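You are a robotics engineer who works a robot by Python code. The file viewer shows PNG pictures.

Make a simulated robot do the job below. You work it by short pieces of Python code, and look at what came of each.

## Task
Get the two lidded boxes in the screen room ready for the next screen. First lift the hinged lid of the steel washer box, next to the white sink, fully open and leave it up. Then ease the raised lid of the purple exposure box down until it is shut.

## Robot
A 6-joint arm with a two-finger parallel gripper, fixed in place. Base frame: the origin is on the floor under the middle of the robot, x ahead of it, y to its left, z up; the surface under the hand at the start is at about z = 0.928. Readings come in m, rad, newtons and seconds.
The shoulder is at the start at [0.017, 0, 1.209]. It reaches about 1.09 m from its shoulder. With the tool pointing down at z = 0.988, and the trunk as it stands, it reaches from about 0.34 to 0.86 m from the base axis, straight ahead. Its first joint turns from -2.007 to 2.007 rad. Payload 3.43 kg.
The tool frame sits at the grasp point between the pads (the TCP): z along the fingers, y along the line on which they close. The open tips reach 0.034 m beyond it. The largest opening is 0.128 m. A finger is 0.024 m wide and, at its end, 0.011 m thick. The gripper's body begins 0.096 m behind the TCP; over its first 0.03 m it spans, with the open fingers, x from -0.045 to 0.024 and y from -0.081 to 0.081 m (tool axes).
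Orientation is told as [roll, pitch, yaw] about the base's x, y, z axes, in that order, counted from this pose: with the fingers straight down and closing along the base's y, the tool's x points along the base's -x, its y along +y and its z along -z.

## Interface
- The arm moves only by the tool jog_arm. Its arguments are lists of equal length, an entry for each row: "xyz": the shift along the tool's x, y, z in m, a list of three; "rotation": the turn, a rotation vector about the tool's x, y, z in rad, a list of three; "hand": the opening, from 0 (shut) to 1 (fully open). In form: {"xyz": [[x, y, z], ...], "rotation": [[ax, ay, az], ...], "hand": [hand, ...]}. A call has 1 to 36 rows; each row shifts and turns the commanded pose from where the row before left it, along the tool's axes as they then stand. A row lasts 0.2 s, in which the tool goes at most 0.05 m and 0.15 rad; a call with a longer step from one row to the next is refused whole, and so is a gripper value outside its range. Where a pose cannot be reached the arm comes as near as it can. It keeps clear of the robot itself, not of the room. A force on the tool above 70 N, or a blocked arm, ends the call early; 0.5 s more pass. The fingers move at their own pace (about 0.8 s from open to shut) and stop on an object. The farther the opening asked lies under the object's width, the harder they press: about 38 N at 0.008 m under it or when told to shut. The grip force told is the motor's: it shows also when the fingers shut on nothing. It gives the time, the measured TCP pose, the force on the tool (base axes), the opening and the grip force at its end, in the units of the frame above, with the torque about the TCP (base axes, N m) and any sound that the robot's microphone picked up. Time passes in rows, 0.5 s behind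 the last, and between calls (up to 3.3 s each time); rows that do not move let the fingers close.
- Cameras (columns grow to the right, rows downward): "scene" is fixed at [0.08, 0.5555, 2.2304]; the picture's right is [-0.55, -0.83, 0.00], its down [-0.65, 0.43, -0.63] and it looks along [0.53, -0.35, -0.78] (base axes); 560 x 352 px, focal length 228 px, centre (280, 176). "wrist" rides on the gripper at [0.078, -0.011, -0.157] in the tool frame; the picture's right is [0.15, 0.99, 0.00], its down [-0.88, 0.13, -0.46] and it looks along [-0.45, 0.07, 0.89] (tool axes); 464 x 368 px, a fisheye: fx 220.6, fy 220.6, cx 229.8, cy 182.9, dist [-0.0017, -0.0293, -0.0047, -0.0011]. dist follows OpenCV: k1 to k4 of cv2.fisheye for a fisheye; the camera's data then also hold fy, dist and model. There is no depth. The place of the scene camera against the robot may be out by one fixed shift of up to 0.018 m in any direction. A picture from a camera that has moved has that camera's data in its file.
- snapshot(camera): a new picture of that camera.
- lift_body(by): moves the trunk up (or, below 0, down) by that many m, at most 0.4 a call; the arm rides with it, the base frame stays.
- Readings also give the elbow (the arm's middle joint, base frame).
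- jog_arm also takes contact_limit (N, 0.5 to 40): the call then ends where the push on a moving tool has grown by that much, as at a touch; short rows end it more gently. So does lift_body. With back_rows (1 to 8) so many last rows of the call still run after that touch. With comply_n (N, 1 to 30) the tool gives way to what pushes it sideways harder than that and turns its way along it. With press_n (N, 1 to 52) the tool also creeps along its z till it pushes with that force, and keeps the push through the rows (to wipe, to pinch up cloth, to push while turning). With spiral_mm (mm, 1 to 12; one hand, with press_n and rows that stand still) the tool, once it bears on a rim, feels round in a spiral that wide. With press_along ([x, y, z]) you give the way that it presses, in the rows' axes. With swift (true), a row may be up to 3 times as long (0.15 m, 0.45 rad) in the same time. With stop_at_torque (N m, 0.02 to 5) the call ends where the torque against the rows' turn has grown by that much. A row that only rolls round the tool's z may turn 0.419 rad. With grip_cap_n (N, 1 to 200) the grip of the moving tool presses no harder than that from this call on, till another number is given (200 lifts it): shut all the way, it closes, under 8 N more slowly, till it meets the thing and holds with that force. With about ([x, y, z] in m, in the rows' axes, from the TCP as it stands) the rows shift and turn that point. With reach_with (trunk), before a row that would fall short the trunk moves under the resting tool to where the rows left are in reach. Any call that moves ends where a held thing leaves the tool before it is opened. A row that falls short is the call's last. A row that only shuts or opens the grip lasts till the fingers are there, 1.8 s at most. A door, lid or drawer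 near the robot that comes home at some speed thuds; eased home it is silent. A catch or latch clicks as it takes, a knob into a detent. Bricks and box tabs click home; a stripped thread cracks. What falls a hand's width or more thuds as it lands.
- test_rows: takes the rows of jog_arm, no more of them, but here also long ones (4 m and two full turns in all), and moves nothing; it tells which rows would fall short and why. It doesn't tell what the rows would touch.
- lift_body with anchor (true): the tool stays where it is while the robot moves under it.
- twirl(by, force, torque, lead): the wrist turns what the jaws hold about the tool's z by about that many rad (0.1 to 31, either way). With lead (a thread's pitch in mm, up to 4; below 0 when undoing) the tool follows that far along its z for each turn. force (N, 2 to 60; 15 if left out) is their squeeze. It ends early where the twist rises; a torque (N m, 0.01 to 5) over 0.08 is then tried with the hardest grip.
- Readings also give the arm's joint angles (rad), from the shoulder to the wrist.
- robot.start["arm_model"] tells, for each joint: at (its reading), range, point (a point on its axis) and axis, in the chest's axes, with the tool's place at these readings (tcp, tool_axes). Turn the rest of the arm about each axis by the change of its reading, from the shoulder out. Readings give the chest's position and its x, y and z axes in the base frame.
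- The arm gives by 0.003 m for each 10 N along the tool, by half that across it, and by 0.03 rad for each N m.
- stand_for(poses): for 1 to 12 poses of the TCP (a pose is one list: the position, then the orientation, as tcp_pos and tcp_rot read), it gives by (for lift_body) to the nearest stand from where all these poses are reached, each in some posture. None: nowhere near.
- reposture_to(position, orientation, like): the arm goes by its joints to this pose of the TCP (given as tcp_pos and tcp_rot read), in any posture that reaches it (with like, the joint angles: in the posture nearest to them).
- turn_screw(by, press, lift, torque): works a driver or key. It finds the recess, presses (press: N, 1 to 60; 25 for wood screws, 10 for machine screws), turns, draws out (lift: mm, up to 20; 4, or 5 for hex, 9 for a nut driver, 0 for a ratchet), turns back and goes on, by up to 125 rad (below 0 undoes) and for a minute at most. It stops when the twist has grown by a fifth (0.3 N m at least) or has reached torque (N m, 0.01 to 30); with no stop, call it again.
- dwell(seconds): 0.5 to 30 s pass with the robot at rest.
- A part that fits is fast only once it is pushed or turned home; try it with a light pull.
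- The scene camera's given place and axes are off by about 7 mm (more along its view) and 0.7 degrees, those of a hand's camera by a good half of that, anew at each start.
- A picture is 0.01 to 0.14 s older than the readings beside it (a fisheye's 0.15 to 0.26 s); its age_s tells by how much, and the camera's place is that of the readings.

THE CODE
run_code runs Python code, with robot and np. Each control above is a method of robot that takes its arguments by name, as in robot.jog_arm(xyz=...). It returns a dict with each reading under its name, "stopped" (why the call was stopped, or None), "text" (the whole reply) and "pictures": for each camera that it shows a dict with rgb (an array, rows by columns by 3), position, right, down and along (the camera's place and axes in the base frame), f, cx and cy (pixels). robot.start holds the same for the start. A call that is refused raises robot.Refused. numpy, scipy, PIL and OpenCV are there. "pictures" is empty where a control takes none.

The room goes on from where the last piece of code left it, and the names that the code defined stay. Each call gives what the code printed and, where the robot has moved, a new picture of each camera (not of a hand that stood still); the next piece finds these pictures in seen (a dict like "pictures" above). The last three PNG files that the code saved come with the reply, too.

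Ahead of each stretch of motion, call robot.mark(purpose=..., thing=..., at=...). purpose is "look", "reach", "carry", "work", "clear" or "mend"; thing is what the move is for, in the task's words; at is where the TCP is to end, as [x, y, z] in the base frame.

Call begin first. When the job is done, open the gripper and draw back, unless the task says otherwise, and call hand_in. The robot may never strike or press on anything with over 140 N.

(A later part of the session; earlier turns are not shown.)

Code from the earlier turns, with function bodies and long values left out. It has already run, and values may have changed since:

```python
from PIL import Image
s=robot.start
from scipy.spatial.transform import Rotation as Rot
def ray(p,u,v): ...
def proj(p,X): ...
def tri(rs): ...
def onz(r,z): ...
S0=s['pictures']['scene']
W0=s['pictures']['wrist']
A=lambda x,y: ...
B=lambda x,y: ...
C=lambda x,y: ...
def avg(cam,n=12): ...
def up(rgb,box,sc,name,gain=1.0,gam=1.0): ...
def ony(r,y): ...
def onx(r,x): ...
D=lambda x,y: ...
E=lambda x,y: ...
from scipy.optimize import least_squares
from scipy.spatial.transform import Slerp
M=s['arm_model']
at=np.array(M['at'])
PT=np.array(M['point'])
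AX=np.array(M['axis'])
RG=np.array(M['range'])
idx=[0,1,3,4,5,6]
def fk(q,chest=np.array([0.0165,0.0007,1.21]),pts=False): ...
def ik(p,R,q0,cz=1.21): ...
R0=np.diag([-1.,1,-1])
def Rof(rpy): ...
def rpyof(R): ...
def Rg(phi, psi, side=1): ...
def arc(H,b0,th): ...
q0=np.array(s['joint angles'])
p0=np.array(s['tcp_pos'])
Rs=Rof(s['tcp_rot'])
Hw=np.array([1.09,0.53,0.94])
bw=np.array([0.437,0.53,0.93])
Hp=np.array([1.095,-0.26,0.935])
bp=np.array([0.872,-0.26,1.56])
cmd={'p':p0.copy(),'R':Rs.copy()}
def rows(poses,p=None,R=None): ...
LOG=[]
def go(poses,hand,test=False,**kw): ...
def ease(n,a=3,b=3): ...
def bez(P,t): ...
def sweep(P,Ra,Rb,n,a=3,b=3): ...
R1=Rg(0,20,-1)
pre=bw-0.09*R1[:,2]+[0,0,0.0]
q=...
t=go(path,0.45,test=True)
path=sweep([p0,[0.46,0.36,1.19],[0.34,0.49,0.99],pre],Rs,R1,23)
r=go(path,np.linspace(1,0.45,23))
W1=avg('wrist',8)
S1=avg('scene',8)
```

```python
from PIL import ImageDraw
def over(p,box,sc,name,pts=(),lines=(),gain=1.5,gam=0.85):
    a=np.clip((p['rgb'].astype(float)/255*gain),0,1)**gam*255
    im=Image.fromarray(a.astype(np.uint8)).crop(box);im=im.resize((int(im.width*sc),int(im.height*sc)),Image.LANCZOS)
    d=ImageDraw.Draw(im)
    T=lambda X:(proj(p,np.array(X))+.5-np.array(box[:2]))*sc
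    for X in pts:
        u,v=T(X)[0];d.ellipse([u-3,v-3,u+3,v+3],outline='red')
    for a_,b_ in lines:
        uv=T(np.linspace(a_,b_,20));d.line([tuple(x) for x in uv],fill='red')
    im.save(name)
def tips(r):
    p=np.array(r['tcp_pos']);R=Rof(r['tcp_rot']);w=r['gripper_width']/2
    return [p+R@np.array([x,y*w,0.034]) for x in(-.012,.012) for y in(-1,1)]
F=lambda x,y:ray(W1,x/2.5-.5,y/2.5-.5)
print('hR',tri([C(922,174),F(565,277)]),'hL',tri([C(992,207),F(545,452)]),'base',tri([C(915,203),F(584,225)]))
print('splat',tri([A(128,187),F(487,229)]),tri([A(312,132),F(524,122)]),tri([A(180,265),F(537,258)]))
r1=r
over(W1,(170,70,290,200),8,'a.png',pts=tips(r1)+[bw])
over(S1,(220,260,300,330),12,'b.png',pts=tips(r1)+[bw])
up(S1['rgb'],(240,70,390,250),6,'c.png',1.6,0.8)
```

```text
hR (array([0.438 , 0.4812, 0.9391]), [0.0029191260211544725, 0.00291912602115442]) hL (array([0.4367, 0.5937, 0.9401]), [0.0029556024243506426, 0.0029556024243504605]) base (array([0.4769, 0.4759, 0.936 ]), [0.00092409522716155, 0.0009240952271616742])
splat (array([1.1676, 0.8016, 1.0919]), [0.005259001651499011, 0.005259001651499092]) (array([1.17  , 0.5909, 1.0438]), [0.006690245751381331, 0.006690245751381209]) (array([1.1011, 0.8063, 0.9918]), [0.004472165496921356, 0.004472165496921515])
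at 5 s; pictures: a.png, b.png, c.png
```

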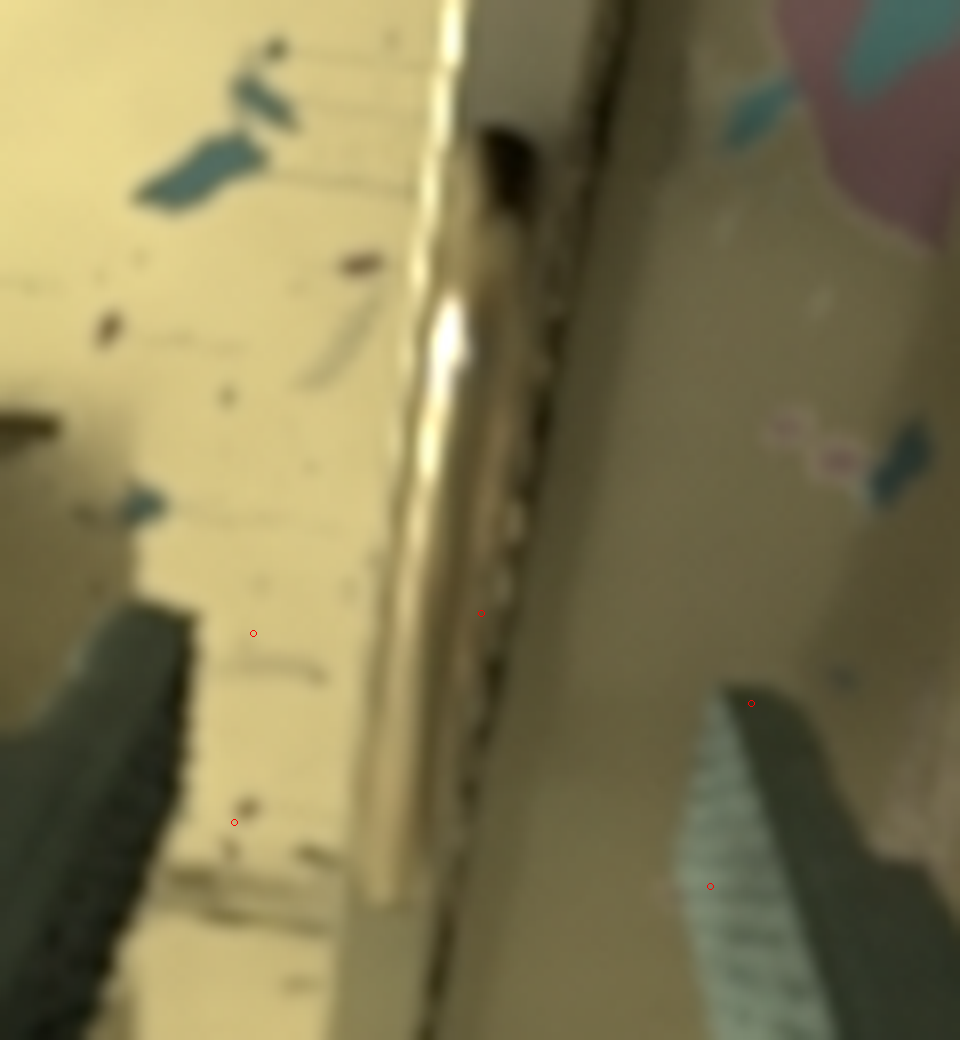

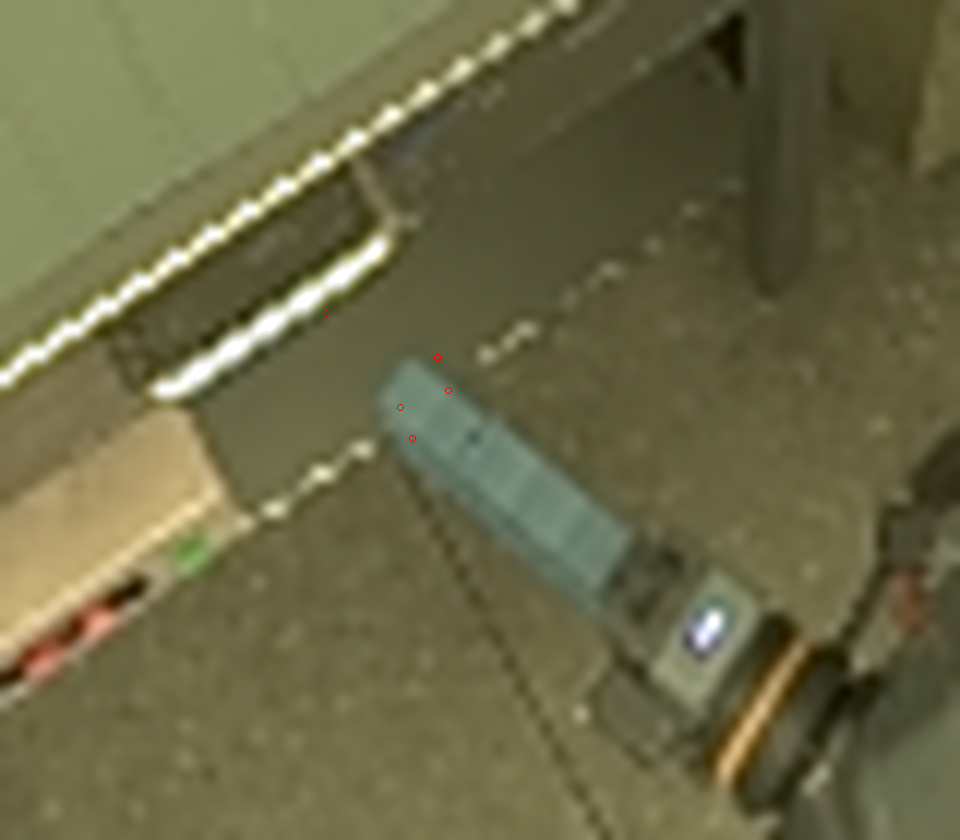

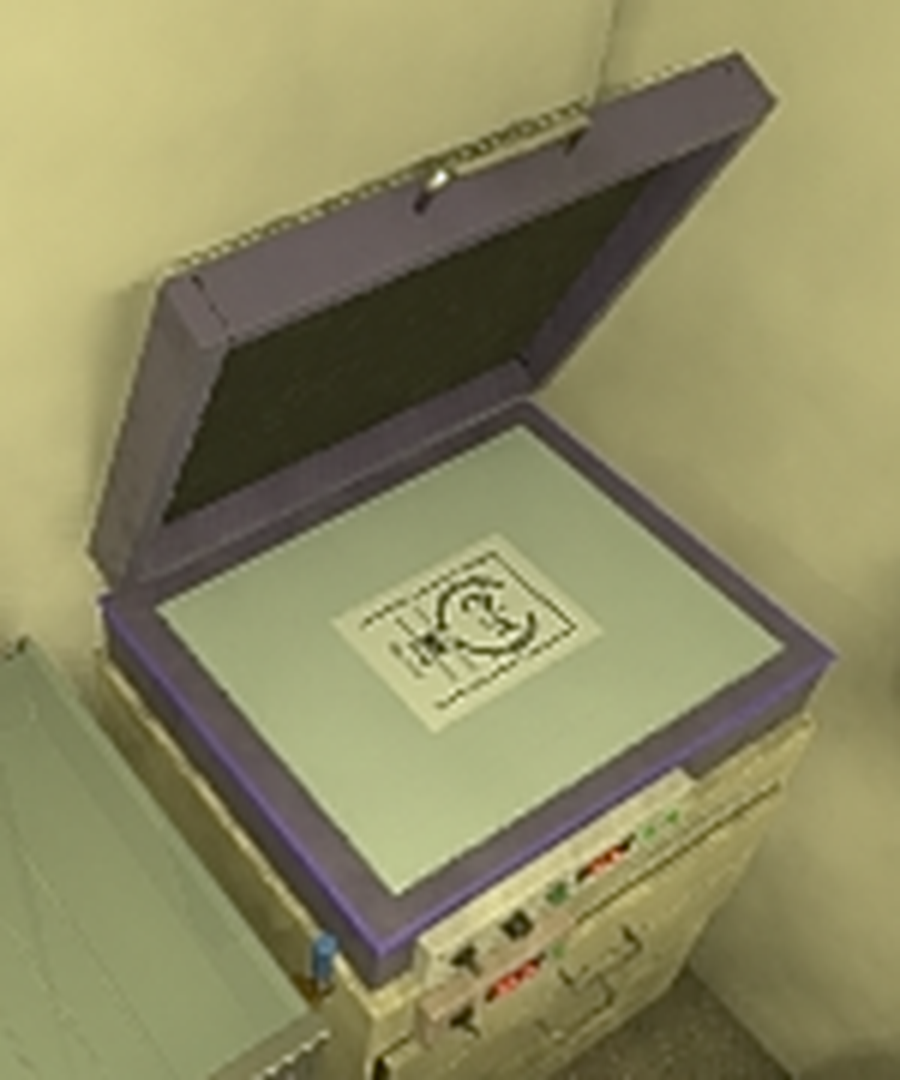

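```python
def px(box,sc): return lambda x,y:np.array([box[0]+x/sc-.5,box[1]+y/sc-.5])
a_=px((120,160),5);b_=px((230,60),5);c_=px((0,0),2.5);d_=px((245,70),8);g_=px((240,70),6);h_=px((170,70),8);i_=px((220,260),12);j_=px((340,50),10)
def corr(p,v):
    Bc=np.array([p['right'],p['down'],p['along']]).T
    Bn=Bc@Rot.from_rotvec(v[3:]).as_matrix();q=dict(p)
    q['position']=p['position']+Bc@v[:3];q['right'],q['down'],q['along']=Bn.T;return q
def tp(r,v): return np.array(r['tcp_pos'])+Rof(r['tcp_rot'])@np.array(v)
P0=dict(wxf=.48,wxb=1.085,wyr=.17,wyl=.92,wz=.945,hx=.437,hz=.935,hl=.06,pxf=.53,pxb=1.11,pyl=.07,pyr=-.6,pz=.928,gw=.045,
        ang=67.,lx=1.08,lz=.975,lt=.07,ph=.045,pht=.035,phl=.08,yaw=0.,s1x=1.17,s1y=.8,s1z=1.09,s2y=.59,s2z=1.04)
def lidpt(g,u,t,y):
    a=np.radians(g['ang']);return [g['lx']-u*np.cos(a)+t*np.sin(a),y,g['lz']+u*np.sin(a)+t*np.cos(a)]
wc=lambda g:(g['wyr']+g['wyl'])/2;pc=lambda g:(g['pyr']+g['pyl'])/2;pd=lambda g:g['pxb']-g['pxf']
OBS=[] # (picture, pixel, point function or fixed point, sigma)
def ob(f,*views,sg=0.7):
    for p,uv in views: OBS.append((p,uv,f,sg))
ob(lambda g:[g['wxf'],g['wyr'],g['wz']],(S0,a_(874,408)),(W0,c_(650,124)))
ob(lambda g:[g['wxf'],g['wyl'],g['wz']],(S0,a_(246,826)),(W0,c_(1102,315)))
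ob(lambda g:[g['wxb'],g['wyl'],g['wz']],(S0,a_(102,338)))
ob(lambda g:[g['wxb'],g['wyr'],g['wz']],(S0,a_(628,86)))
ob(lambda g:[g['hx'],wc(g)-g['hl'],g['hz']],(S0,i_(397,238)),(W0,j_(295,190)),(W1,h_(470,320)))
ob(lambda g:[g['hx'],wc(g)+g['hl'],g['hz']],(S0,i_(155,398)),(W0,j_(562,335)),(W1,h_(388,885)))
ob(lambda g:[g['wxf'],wc(g)-g['hl'],g['hz']],(W0,j_(262,315)),(W1,h_(497,155)))
ob(lambda g:[g['pxf'],g['pyl'],g['pz']],(S0,g_(379,950)),(W0,c_(543,154)))
ob(lambda g:[g['pxf'],g['pyr'],g['pz']],(S0,g_(836,654)),(W0,c_(80,190)))
ob(lambda g:[g['pxb'],g['pyl'],g['pz']],(S0,g_(100,598)))
ob(lambda g:[g['pxb'],g['pyr'],g['pz']],(S0,g_(527,397)))
ob(lambda g:[g['pxf']+g['gw'],g['pyl']-g['gw'],g['pz']],(S0,g_(396,895)),(W0,c_(484,187)))
ob(lambda g:[g['pxf']+g['gw'],g['pyr']+g['gw'],g['pz']],(S0,g_(785,648)),(W0,c_(91,211)))
ob(lambda g:[g['pxb']-g['gw'],g['pyl']-g['gw'],g['pz']],(S0,g_(156,609)))
ob(lambda g:[g['pxb']-g['gw'],g['pyr']+g['gw'],g['pz']],(S0,g_(520,424)),(W0,c_(120,503)))
ob(lambda g:lidpt(g,pd(g),0,g['pyl']),(S0,d_(236,467)))
ob(lambda g:lidpt(g,pd(g),g['lt'],g['pyl']),(S0,d_(176,378)))
ob(lambda g:lidpt(g,0,g['lt'],g['pyl']),(S0,d_(78,740)))
ob(lambda g:lidpt(g,0,0,g['pyl']),(S0,d_(117,792)))
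ob(lambda g:lidpt(g,pd(g),0,g['pyr']),(S0,d_(998,133)))
ob(lambda g:lidpt(g,pd(g),g['lt'],g['pyr']),(S0,d_(945,66)))
ob(lambda g:lidpt(g,0,0,g['pyr']),(S0,g_(540,388)),(W0,c_(98,515)))
ob(lambda g:lidpt(g,pd(g)+g['ph'],g['pht'],pc(g)+g['phl']),(S0,d_(537,240)))
ob(lambda g:lidpt(g,pd(g)+g['ph'],g['pht'],pc(g)-g['phl']),(S0,d_(745,158)))
ob(lambda g:lidpt(g,pd(g),g['pht'],pc(g)+g['phl']),(S0,d_(518,278)))
ob(lambda g:lidpt(g,pd(g),g['pht'],pc(g)-g['phl']),(S0,d_(718,200)))
ob(lambda g:[g['s1x'],g['s1y'],g['s1z']],(S0,a_(128,187)),(W1,c_(487,229)))
ob(lambda g:[g['s1x'],g['s2y'],g['s2z']],(S0,a_(312,132)),(W1,c_(524,122)))
ob(tp(r1,[.012,-.0305,.034]),(W1,h_(196,615)));ob(tp(r1,[.012,.0305,.034]),(W1,h_(722,688)))
ob(tp(s,[.012,-.0655,.034]),(W0,c_(395,355)));ob(tp(s,[.012,.0655,.034]),(W0,c_(740,404)))
ob(tp(s,[-.012,-.0655,.034]),(W0,c_(395,412)));ob(tp(s,[-.012,.0655,.034]),(W0,c_(724,456)))
ob(tp(r1,[0,-.04,.034]),(S0,i_(393,377)))
ob(tp(s,[0,.07,.034]),(S0,b_(233,648)),sg=1);ob(tp(s,[0,-.07,.034]),(S0,b_(344,584)),sg=1)
def fit():
    keys=list(P0)
    def res(x,show=False):
        g=dict(zip(keys,x[12:]));out=[];Y=Rot.from_euler('z',g['yaw']).as_matrix()
        for p,uv,f,sg in OBS:
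            q=corr(p,x[6:12] if p.get('model')=='fisheye' else x[:6])
            X=Y@np.array(f(g)) if callable(f) else f
            e=(proj(q,X)[0]-uv);out+=list(e/sg)
            if show and np.abs(e).max()>1.0: print(p.get('model'),X,e)
        return np.r_[out,x[:3]/.01,x[3:6]/.009,x[6:9]/.003,x[9:12]/.005,g['yaw']/.02]
    r=least_squares(res,np.r_[np.zeros(12),[P0[k] for k in keys]],loss='soft_l1',x_scale='jac')
    sd=np.sqrt(np.diag(np.linalg.inv(r.jac.T@r.jac)));res(r.x,True)
    print('scene',r.x[:6],'wrist',r.x[6:12])
    print(', '.join(f'{k}={v:.4f}({e:.4f})' for k,v,e in zip(keys,r.x[12:],sd[12:])))
    return dict(zip(keys,r.x[12:])),r.x[:6],r.x[6:12]
G,cs,cw=fit()
up(S1['rgb'],(215,165,265,205),20,'a.png',1.6,0.8)
up(S1['rgb'],(130,205,180,245),20,'b.png',1.6,0.8)
```

```text
None [1.085  0.1705 0.9396] [ 0.5743 -1.2381]
fisheye [0.4398 0.4831 0.9333] [ 0.5669 -3.051 ]
fisheye [0.484  0.483  0.9333] [0.5637 1.3332]
fisheye [0.484  0.483  0.9333] [-0.6516  1.5244]
fisheye [0.5283 0.0683 0.923 ] [-1.957  -0.7766]
fisheye [0.5737 0.0228 0.923 ] [1.1429 1.4122]
fisheye [0.3876 0.4993 0.9595] [ 0.6848 -1.7864]
fisheye [0.3875 0.4994 0.8985] [ 0.6154 -1.5749]
fisheye [0.6583 0.1873 1.298 ] [-0.3837  1.3338]
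scene [ 0.0036  0.0002  0.0045 -0.0032  0.0069  0.0043] wrist [ 0.0059  0.0031  0.001  -0.0016 -0.0066 -0.0038]
wxf=0.4834(0.0023), wxb=1.0847(0.0077), wyr=0.1718(0.0031), wyl=0.9110(0.0041), wz=0.9396(0.0045), hx=0.4392(0.0023), hz=0.9333(0.0008), hl=0.0578(0.0013), pxf=0.5282(0.0028), pxb=1.1018(0.0071), pyl=0.0690(0.0047), pyr=-0.6269(0.0094), pz=0.9230(0.0080), gw=0.0455(0.0020), ang=67.8224(0.4930), lx=1.0683(0.0079), lz=0.9590(0.0087), lt=0.0685(0.0040), ph=0.0426(0.0043), pht=0.0411(0.0041), phl=0.0916(0.0026), yaw=-0.0013(0.0043), s1x=1.1528(0.0060), s1y=0.7947(0.0061), s1z=1.0918(0.0039), s2y=0.5862(0.0053), s2z=1.0442(0.0036)
at 5 s; pictures: a.png, b.png
```

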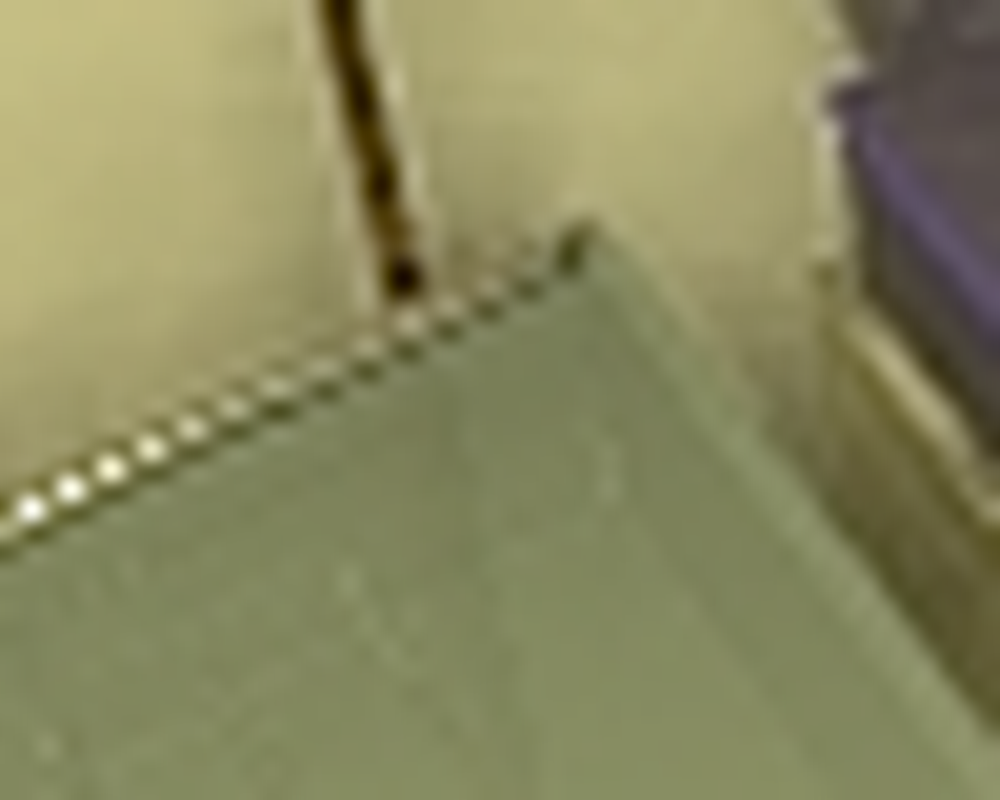

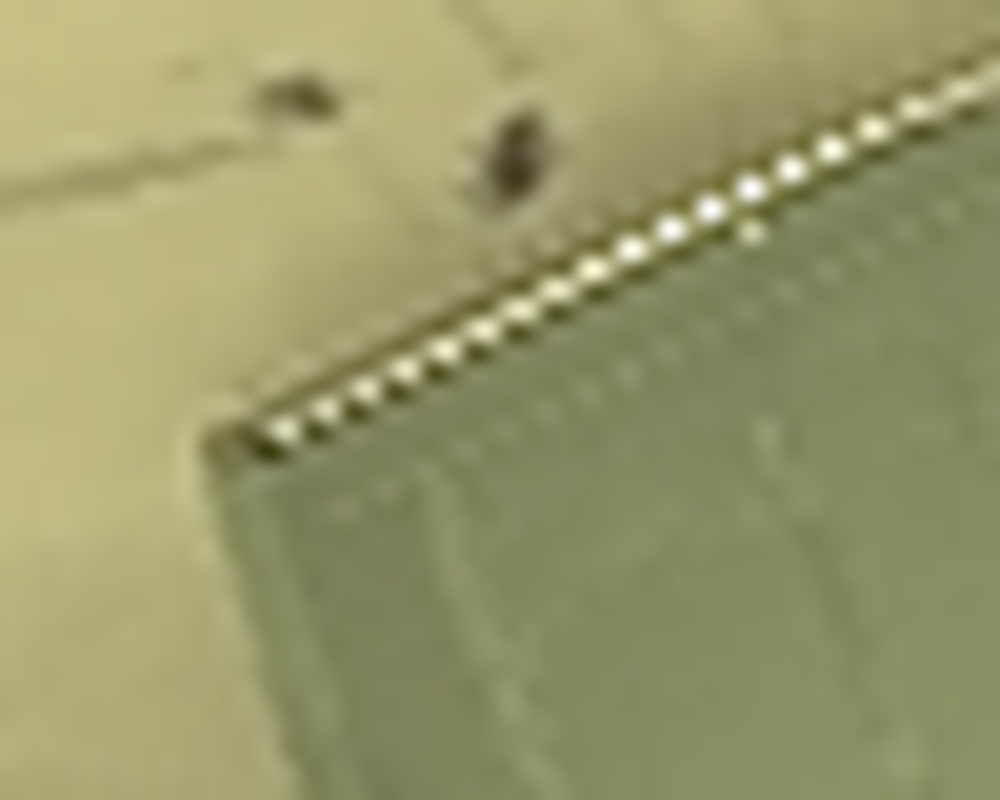

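```python
Sc=corr(S0,cs)
for z in (.935,.945): print(onz(ray(Sc,*px((130,205),20)(260,440)),z),onz(ray(Sc,*px((215,165),20)(572,245)),z))
bw=np.array([0.439,0.53,0.9338]);off=0.011
gp=bw-off*R1[:,2]+[0.0008,0,0.0008]
robot.mark(purpose='reach',thing='handle of the steel washer box lid',at=gp.tolist())
path=sweep([cmd['p'],gp],R1,R1,6,1,2)+[(gp,R1)]
r=go(path,[.45,.45,.42,.38,.34,.3,0],grip_cap_n=22)
r2=r;W2=avg('wrist',6)
over(corr(W2,cw),(130,40,330,250),5,'a.png',pts=tips(r)+[bw],gain=2)
```

```text
[1.0852 0.8923 0.935 ] [1.0883 0.1904 0.935 ]
[1.0774 0.8897 0.945 ] [1.0805 0.1932 0.945 ]
rows 7 max step 0.0182 0.0
t: 8.5
tcp_pos: [0.429, 0.5269, 0.9344]
tcp_rot: [-1.571, -0.001, 1.92]
force: [0.8, 0.3, -4.0]
moment: [0.01, 0.02, 0.05]
gripper_width: 0.0139
grasp_force: 21.8
joint angles: [-1.189, 1.134, 0.0, 1.922, -2.299, 1.515, 1.506]
elbow: [0.1659, 0.3685, 1.3479]
joints allow a turn about the tool's z of: [1.396, -4.363]
trunk travel left (down, up): [-0.724, 0.066]
chest position: [0.0167, 0.001, 1.2099]
chest axes: [[1.0, 0.0, -0.0001], [0.0, 1.0, -0.0003], [0.0001, 0.0003, 1.0]]
meas-cmd [-0.0005  0.0007 -0.0002] [0.001  0.0002 0.0001]
at 9 s; pictures: scene, wrist, a.png
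```

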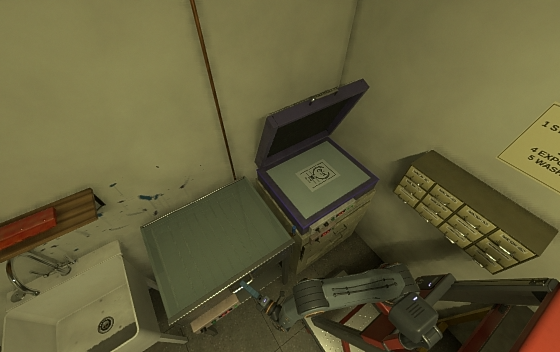

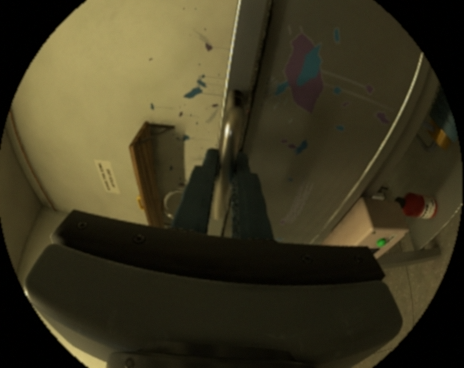

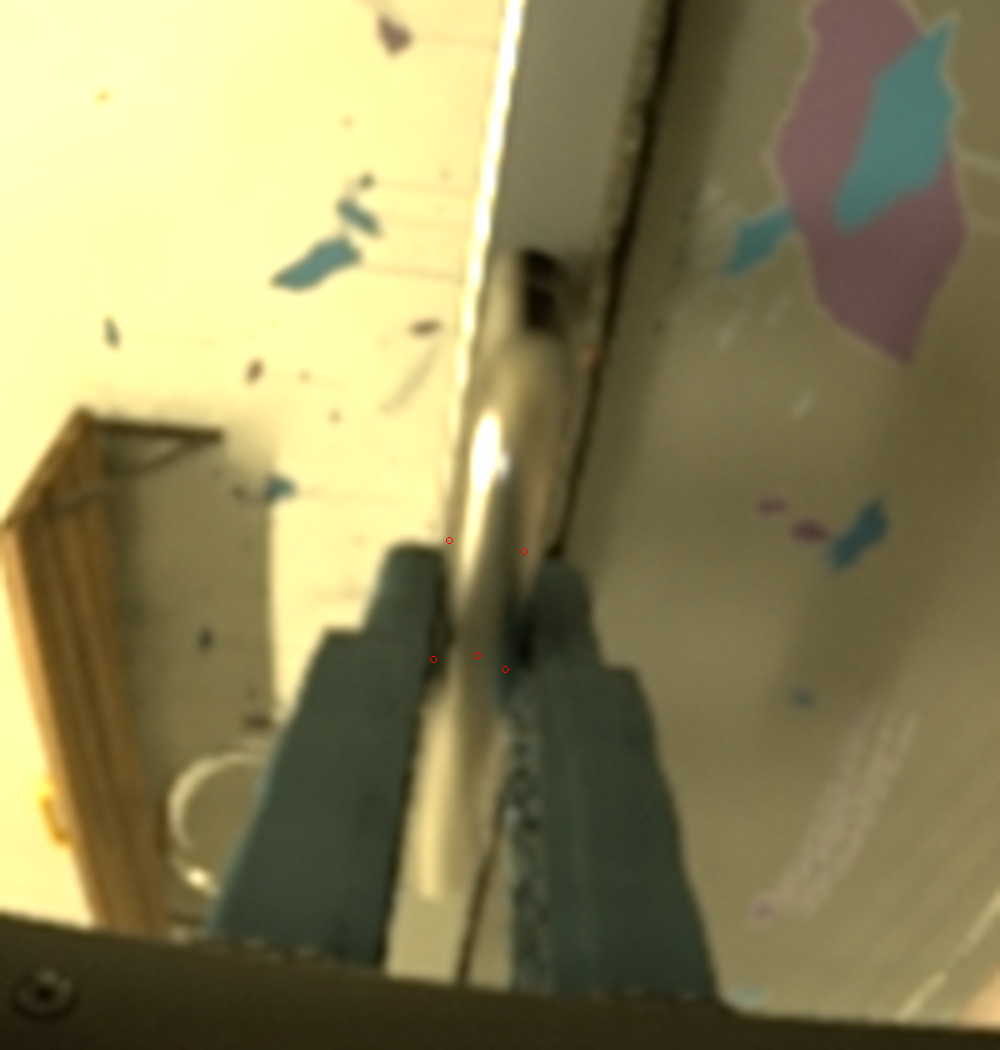

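```python
Hw=np.array([1.082,0.53,0.942]);bc=cmd['p']+off*R1[:,2]
def wpose(th,phi=0,psi=20):
    R=Rg(phi,psi,-1);return arc(Hw,bc,th)-off*R[:,2],R
def frt(r,th):
    a=np.radians(th);f=np.array(r['force']);print('radial(out)',round(f@[-np.cos(a),0,np.sin(a)],1),'tangent(open)',round(f@[np.sin(a),0,np.cos(a)],1))
robot.mark(purpose='work',thing='lid of the steel washer box',at=wpose(32)[0].tolist())
path=[wpose(32*t) for t in ease(18,3,2)]
r=go(path,0);frt(r,32)
r3=r;W3=avg('wrist',6);S3=avg('scene',6)
over(corr(W3,cw),(130,40,330,250),5,'a.png',pts=tips(r)+[tp(r,[0,0,off])],gain=1.6)
```

```text
rows 18 max step 0.0231 0.0
t: 12.4
tcp_pos: [0.5221, 0.5269, 1.2764]
tcp_rot: [-1.56, -0.008, 1.915]
force: [-0.7, -2.0, -18.9]
moment: [0.16, 0.35, -0.03]
gripper_width: 0.014
grasp_force: 22.7
joint angles: [-1.023, 0.433, 0.0, 2.004, -2.325, 1.033, 1.086]
elbow: [0.1282, 0.183, 1.571]
joints allow a turn about the tool's z of: [1.92, -4.014]
trunk travel left (down, up): [-0.724, 0.066]
chest position: [0.0169, 0.001, 1.2099]
chest axes: [[1.0, 0.0001, -0.0004], [-0.0001, 1.0, -0.0004], [0.0004, 0.0004, 1.0]]
meas-cmd [-0.001   0.0007  0.0004] [ 0.0039  0.0129 -0.0048]
radial(out) -9.4 tangent(open) -16.4
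at 12 s; pictures: scene, wrist, a.png
```

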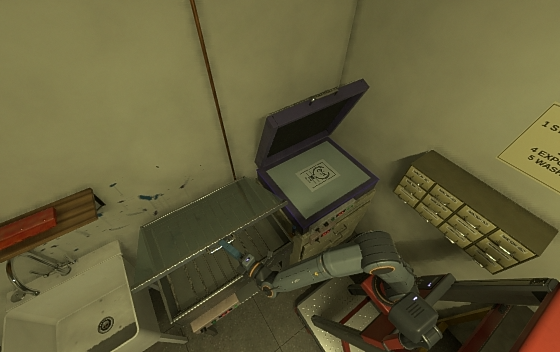

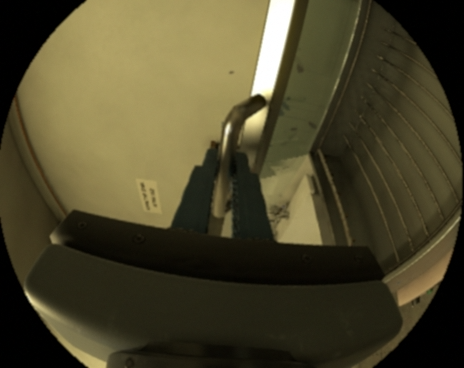

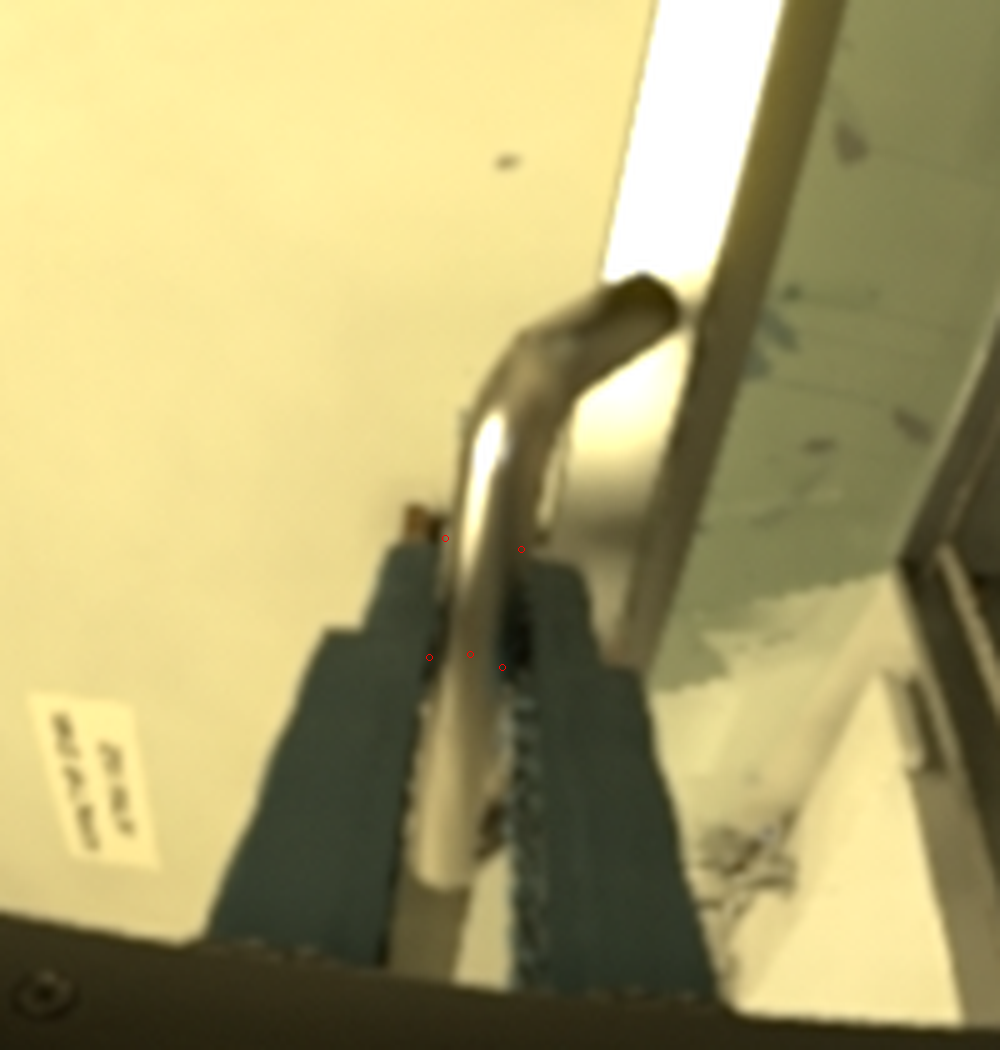

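```python
go([wpose(t) for t in np.arange(34,80,2)],0,test=True)
robot.mark(purpose='work',thing='lid of the steel washer box',at=wpose(55)[0].tolist())
path=[wpose(32+23*t) for t in ease(15,2,4)]
r=go(path,0);frt(r,55)
r4=r;W4=avg('wrist',6);S4=avg('scene',6)
over(corr(W4,cw),(130,40,330,250),5,'a.png',pts=tips(r)+[tp(r,[0,0,off])],gain=1.6)
```

```text
rows 23 max step 0.0224 0.0
would fall short: row 21, 22, 23 (row 21: the arm is stretched; short by 0.006 m and 0.0 rad; no clear posture reaches the last pose from here; with reach_with the robot looks for a place from which the rows are in reach)
rows 15 max step 0.0215 0.0
t: 15.7
tcp_pos: [0.6964, 0.528, 1.4651]
tcp_rot: [-1.56, -0.008, 1.915]
force: [-4.2, -3.4, -17.0]
moment: [0.23, 0.41, -0.21]
gripper_width: 0.014
grasp_force: 22.3
joint angles: [-0.784, 0.442, 0.0, 1.475, -2.178, 0.548, 0.698]
elbow: [0.1716, 0.1528, 1.5706]
joints allow a turn about the tool's z of: [2.269, -3.665]
trunk travel left (down, up): [-0.724, 0.066]
chest position: [0.0169, 0.001, 1.21]
chest axes: [[1.0, 0.0002, -0.0004], [-0.0002, 1.0, -0.0003], [0.0004, 0.0003, 1.0]]
meas-cmd [-0.0009  0.0018  0.0013] [ 0.0039  0.0129 -0.0048]
radial(out) -11.5 tangent(open) -13.2
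at 16 s; pictures: scene, wrist, a.png
```

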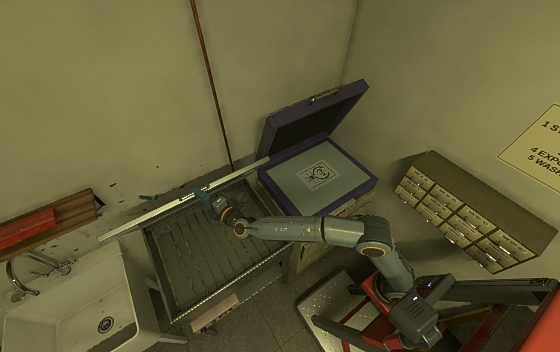

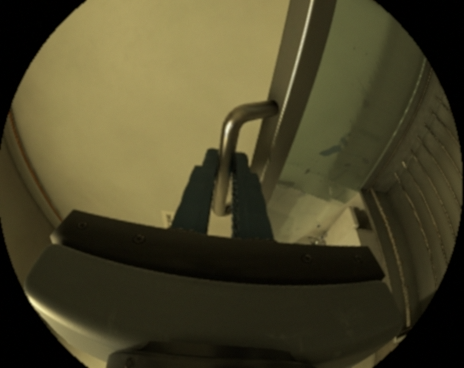

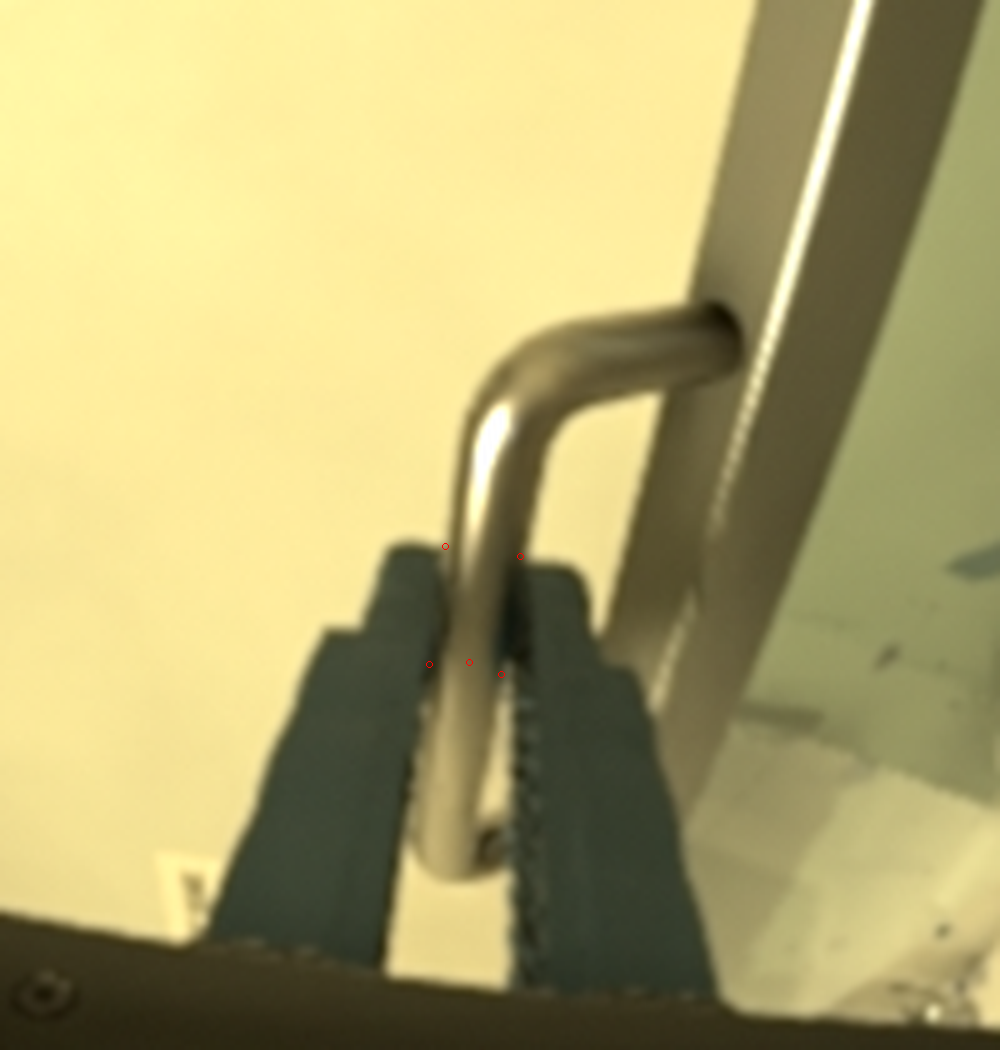

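```python
def wpose2(th):
    p,R=wpose(th);a=np.radians(th);return p-0.002*min(1,(th-55)/14)*np.array([-np.cos(a),0,np.sin(a)]),R
def wang(r):
    b=tp(r,[0,0,off])-Hw;b0=bc-Hw
    return np.degrees(np.arctan2(b[2],-b[0])-np.arctan2(b0[2],-b0[0])),np.hypot(b[0],b[2])-np.hypot(b0[0],b0[2])
robot.mark(purpose='work',thing='lid of the steel washer box',at=wpose2(72)[0].tolist())
r=go([wpose2(t) for t in np.arange(55.5,72.1,0.5)],0,contact_limit=10)
print(wang(r));frt(r,wang(r)[0])
r5=r;W5=avg('wrist',6);S5=avg('scene',6)
over(corr(W5,cw),(130,40,330,250),5,'a.png',pts=tips(r)+[tp(r,[0,0,off])],gain=1.6)
```

```text
rows 34 max step 0.0056 0.0
t: 23.6
tcp_pos: [0.865, 0.5272, 1.5504]
tcp_rot: [-1.562, -0.01, 1.915]
force: [-5.5, -0.6, -14.7]
moment: [0.26, 0.43, -0.07]
gripper_width: 0.014
grasp_force: 22.1
joint angles: [-0.627, 0.859, 0.0, 0.569, -1.093, 0.321, -0.487]
elbow: [0.295, 0.2021, 1.4542]
joints allow a turn about the tool's z of: [3.491, -2.443]
trunk travel left (down, up): [-0.724, 0.066]
chest position: [0.0168, 0.0011, 1.2099]
chest axes: [[1.0, 0.0002, -0.0003], [-0.0002, 1.0, -0.0005], [0.0003, 0.0005, 1.0]]
meas-cmd [-0.0018  0.001   0.0018] [ 0.0064  0.0117 -0.0048]
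(np.float64(71.89710987327337), np.float64(0.00020221521782726182))
radial(out) -12.3 tangent(open) -9.8
at 24 s; pictures: scene, wrist, a.png
```

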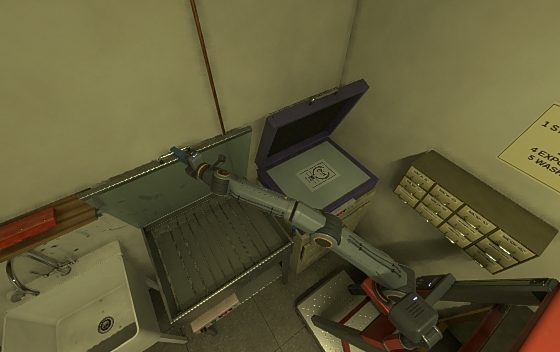

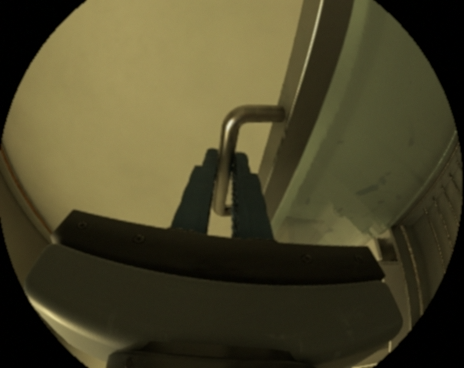

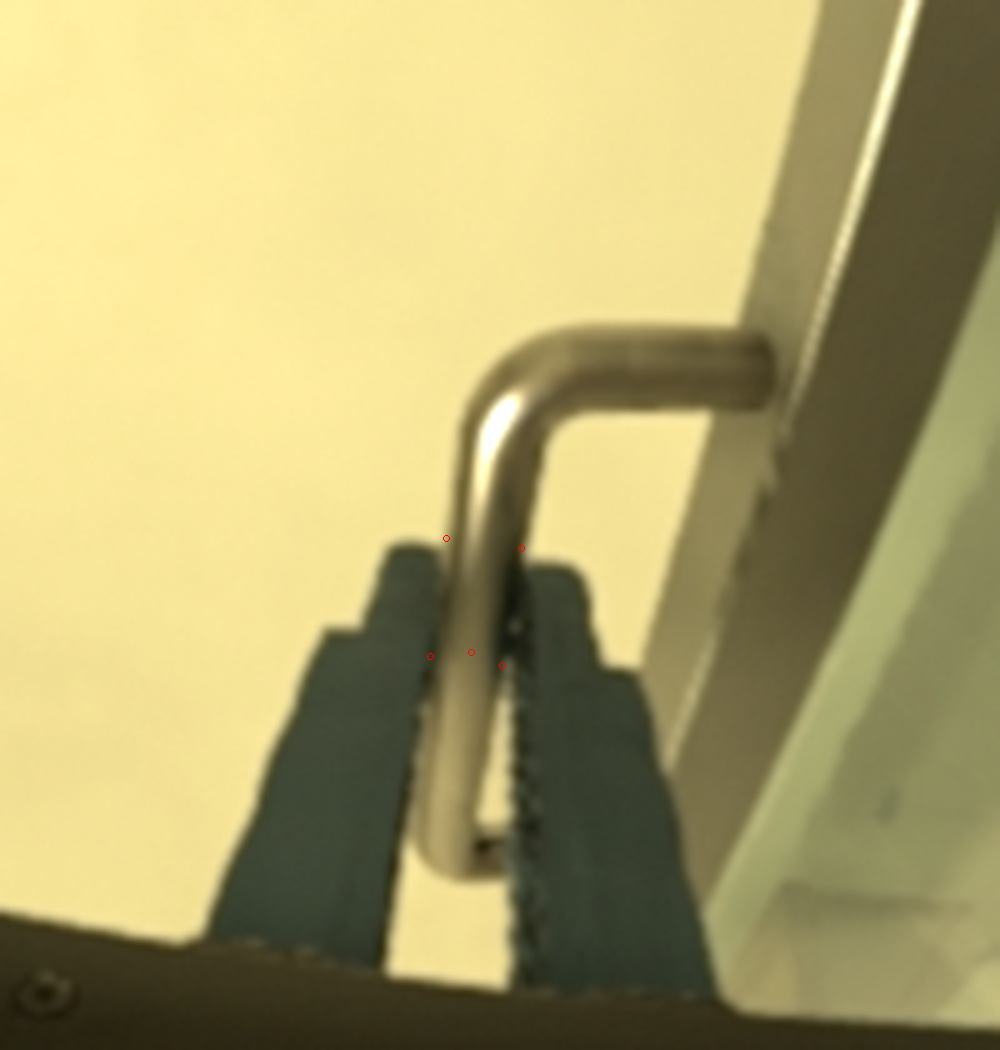

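```python
q=np.array(r5['joint angles'])
def wp3(th,phi,psi,dr=-0.0025):
    p,R=wpose(th,phi,psi);a=np.radians(th);return p+dr*np.array([-np.cos(a),0,np.sin(a)]),R
for cz in (1.21,1.24,1.276):
    q,e=ik(*wp3(72,0,20),q,cz);print(cz,q,round(e,4))
qq=q
for phi,psi in [(0,20),(-6,22),(-9,24)]:
    q=qq;print(phi,psi)
    for th in np.arange(73,79.1,1):
        t=min(1,(th-72)/6);q,e=ik(*wp3(th,phi*t,20+(psi-20)*t),q,1.276);print(th,q,round(e,4))
up(S5['rgb'],(60,110,310,330),4,'a.png',1.6,0.8)
up(W5['rgb'],(264,60,464,330),4,'b.png',1.8,0.8)
```

```text
1.21 [-0.6212  0.8571  0.      0.5864 -1.1437  0.2997 -0.4446] 0.0
1.24 [-0.6212  0.8285  0.      0.7106 -1.458   0.2738 -0.1172] 0.0
1.276 [-0.6212  0.8157  0.      0.8193 -1.797   0.2794  0.2349] 0.0
0 20
73.0 [-0.6131  0.8535  0.      0.7429 -1.6652  0.2652  0.0978] 0.0
74.0 [-0.6052  0.8978  0.      0.6539 -1.4983  0.2567 -0.0751] 0.0
75.0 [-0.5973  0.9533  0.      0.5431 -1.2857  0.2589 -0.2944] 0.0
76.0 [-0.5897  1.0384  0.      0.3736 -0.9983  0.2874 -0.5918] 0.0
77.0 [-0.5811  1.1297  0.      0.1948 -0.773   0.3308 -0.8269] 0.0057
78.0 [-0.5724  1.1325  0.      0.1948 -0.7636  0.3142 -0.8351] 0.0147
79.0 [-0.5639  1.1354  0.      0.1948 -0.7547  0.2983 -0.8429] 0.0237
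-6 22
73.0 [-0.6111  0.8506  0.      0.7583 -1.7779  0.2618  0.2038] 0.0
74.0 [-0.6012  0.89    0.      0.6886 -1.7387  0.2436  0.1525] 0.0
75.0 [-0.5914  0.9361  0.      0.606  -1.6647  0.2251  0.0663] 0.0
76.0 [-0.5818  0.9941  0.      0.5    -1.5222  0.2083 -0.089 ] 0.0
77.0 [-0.5722  1.0884  0.      0.3216 -1.1887  0.2072 -0.4378] 0.0
78.0 [-0.5619  1.158   0.      0.1948 -0.9852  0.2071 -0.6529] 0.0064
79.0 [-0.5536  1.1602  0.      0.1948 -0.9807  0.1932 -0.6561] 0.0157
-9 24
73.0 [-0.6092  0.8486  0.      0.7671 -1.8405  0.2577  0.2629] 0.0
74.0 [-0.5973  0.8856  0.      0.7068 -1.8751  0.2351  0.282 ] 0.0
75.0 [-0.5854  0.9285  0.      0.6352 -1.891   0.2106  0.2826] 0.0
76.0 [-0.5737  0.9804  0.      0.5456 -1.8636  0.1831  0.2398] 0.0
77.0 [-0.5621  1.052   0.      0.4171 -1.7009  0.1518  0.0611] 0.0
78.0 [-0.5503  1.1709  0.      0.1948 -1.1282  0.1378 -0.5291] 0.0028
79.0 [-0.5424  1.1726  0.      0.1948 -1.1311  0.1259 -0.5249] 0.0123
at 24 s; pictures: a.png, b.png
```

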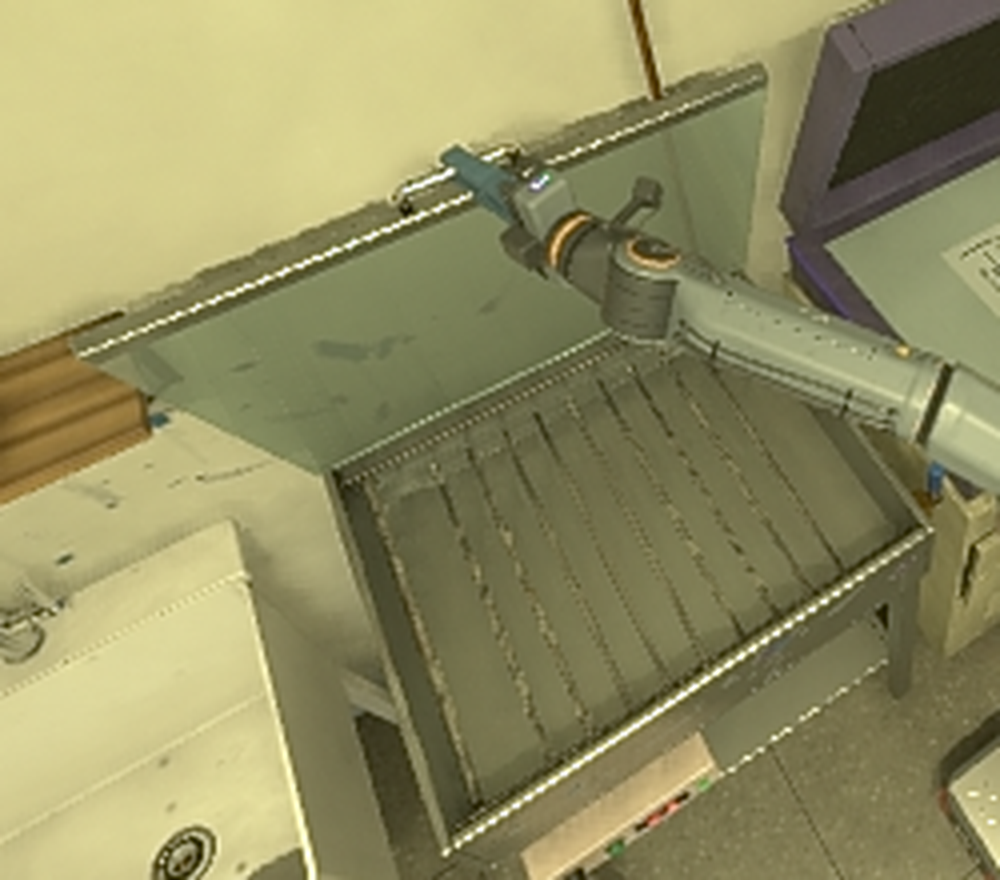

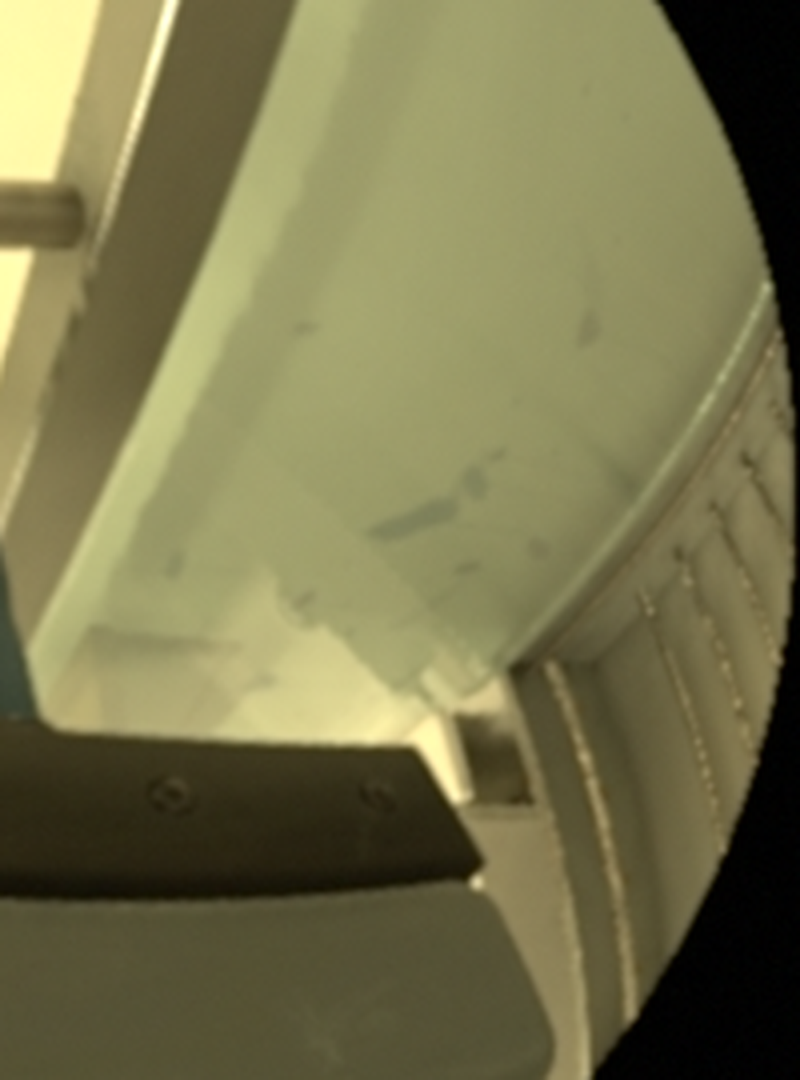

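```python
robot.mark(purpose='work',thing='lid of the steel washer box',at=wp3(77,-9,24)[0].tolist())
r=robot.lift_body(by=0.064,anchor=True);print(r['text']);print(wang(r));frt(r,72)
print('meas-cmd',np.array(r['tcp_pos'])-cmd['p'])
ths=np.arange(72.4,78.1,0.4)
path=[wp3(th,-9*min(1,(th-72)/5),20+4*min(1,(th-72)/5)) for th in ths]
go(path,0,test=True);print(ths)
```

```text
t: 25.1
tcp_pos: [0.8673, 0.5276, 1.5516]
tcp_rot: [-1.572, -0.01, 1.915]
force: [0.4, -0.6, -9.9]
moment: [0.23, 0.19, -0.22]
gripper_width: 0.0139
grasp_force: 21.4
joint angles: [-0.611, 0.885, 0.0, 0.675, -1.538, 0.267, -0.026]
elbow: [0.2838, 0.2015, 1.5048]
trunk travel left (down, up): [-0.788, 0.002]
chest position: [-0.0007, -0.0004, 1.2719]
chest axes: [[1.0, -0.0004, -0.0004], [0.0004, 1.0, -0.0003], [0.0004, 0.0003, 1.0]]
(np.float64(72.12879407413865), np.float64(0.0007077940992483711))
radial(out) -9.5 tangent(open) -2.7
meas-cmd [0.0005 0.0014 0.003 ]
rows 15 max step 0.0045 0.014
would fall short: row 11, 12, 13, 14, 15 (row 11: the arm is stretched; short by 0.003 m and 0.0 rad; no clear posture reaches the last pose from here; with reach_with the robot looks for a place from which the rows are in reach)
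[72.4 72.8 73.2 73.6 74.  74.4 74.8 75.2 75.6 76.  76.4 76.8 77.2 77.6
 78. ]
at 25 s; pictures: scene, wrist
```

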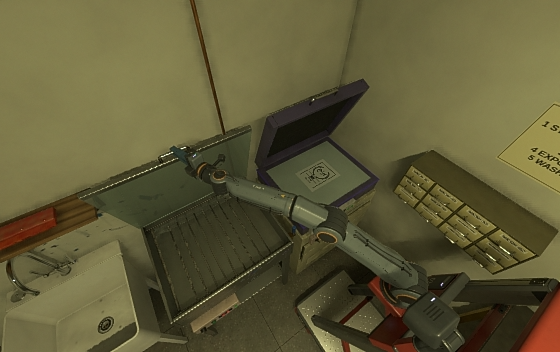

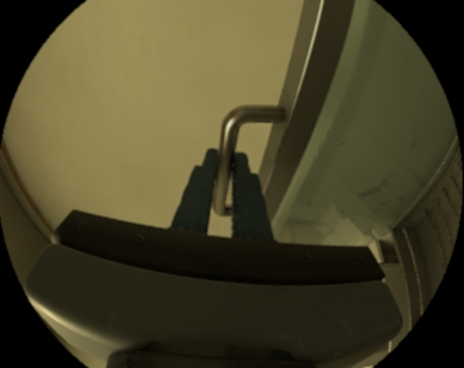

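```python
ths=np.arange(72.4,76.05,0.4)
path=[wp3(th,-9*min(1,(th-72)/4),20+5*min(1,(th-72)/4),-0.002-0.0015*min(1,(th-72)/2)) for th in ths]
t=go(path,0,test=True)
robot.mark(purpose='work',thing='lid of the steel washer box',at=path[-1][0].tolist())
r=go(path,0,contact_limit=15)
print(wang(r));frt(r,wang(r)[0])
r6=r;W6=avg('wrist',6);S6=avg('scene',6)
over(corr(W6,cw),(130,40,330,250),5,'a.png',pts=tips(r)+[tp(r,[0,0,off])],gain=1.6)
```

```text
rows 10 max step 0.0045 0.018
every row is in reach
rows 10 max step 0.0045 0.018
t: 26.2
tcp_pos: [0.8712, 0.5277, 1.5512]
tcp_rot: [-1.598, 0.002, 1.933]
force: [2.7, -0.2, -8.2]
moment: [0.06, 0.25, -0.07]
gripper_width: 0.014
grasp_force: 22.0
joint angles: [-0.602, 0.894, 0.0, 0.677, -1.686, 0.241, 0.11]
elbow: [0.2879, 0.1983, 1.5048]
joints allow a turn about the tool's z of: [2.793, -3.142]
trunk travel left (down, up): [-0.788, 0.002]
chest position: [-0.0004, -0.0003, 1.2716]
chest axes: [[1.0, 0.0, -0.0005], [0.0, 1.0, -0.0004], [0.0005, 0.0004, 1.0]]
stopped in row 3: the force on the tool changed by as much as was asked; the commanded pose now lies on the row's line, as far along as the tool got
meas-cmd [0. 0. 0.] [0. 0. 0.]
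(np.float64(72.4496161240625), np.float64(-0.0006067293404878882))
radial(out) -8.6 tangent(open) 0.1
at 26 s; pictures: scene, wrist, a.png
```

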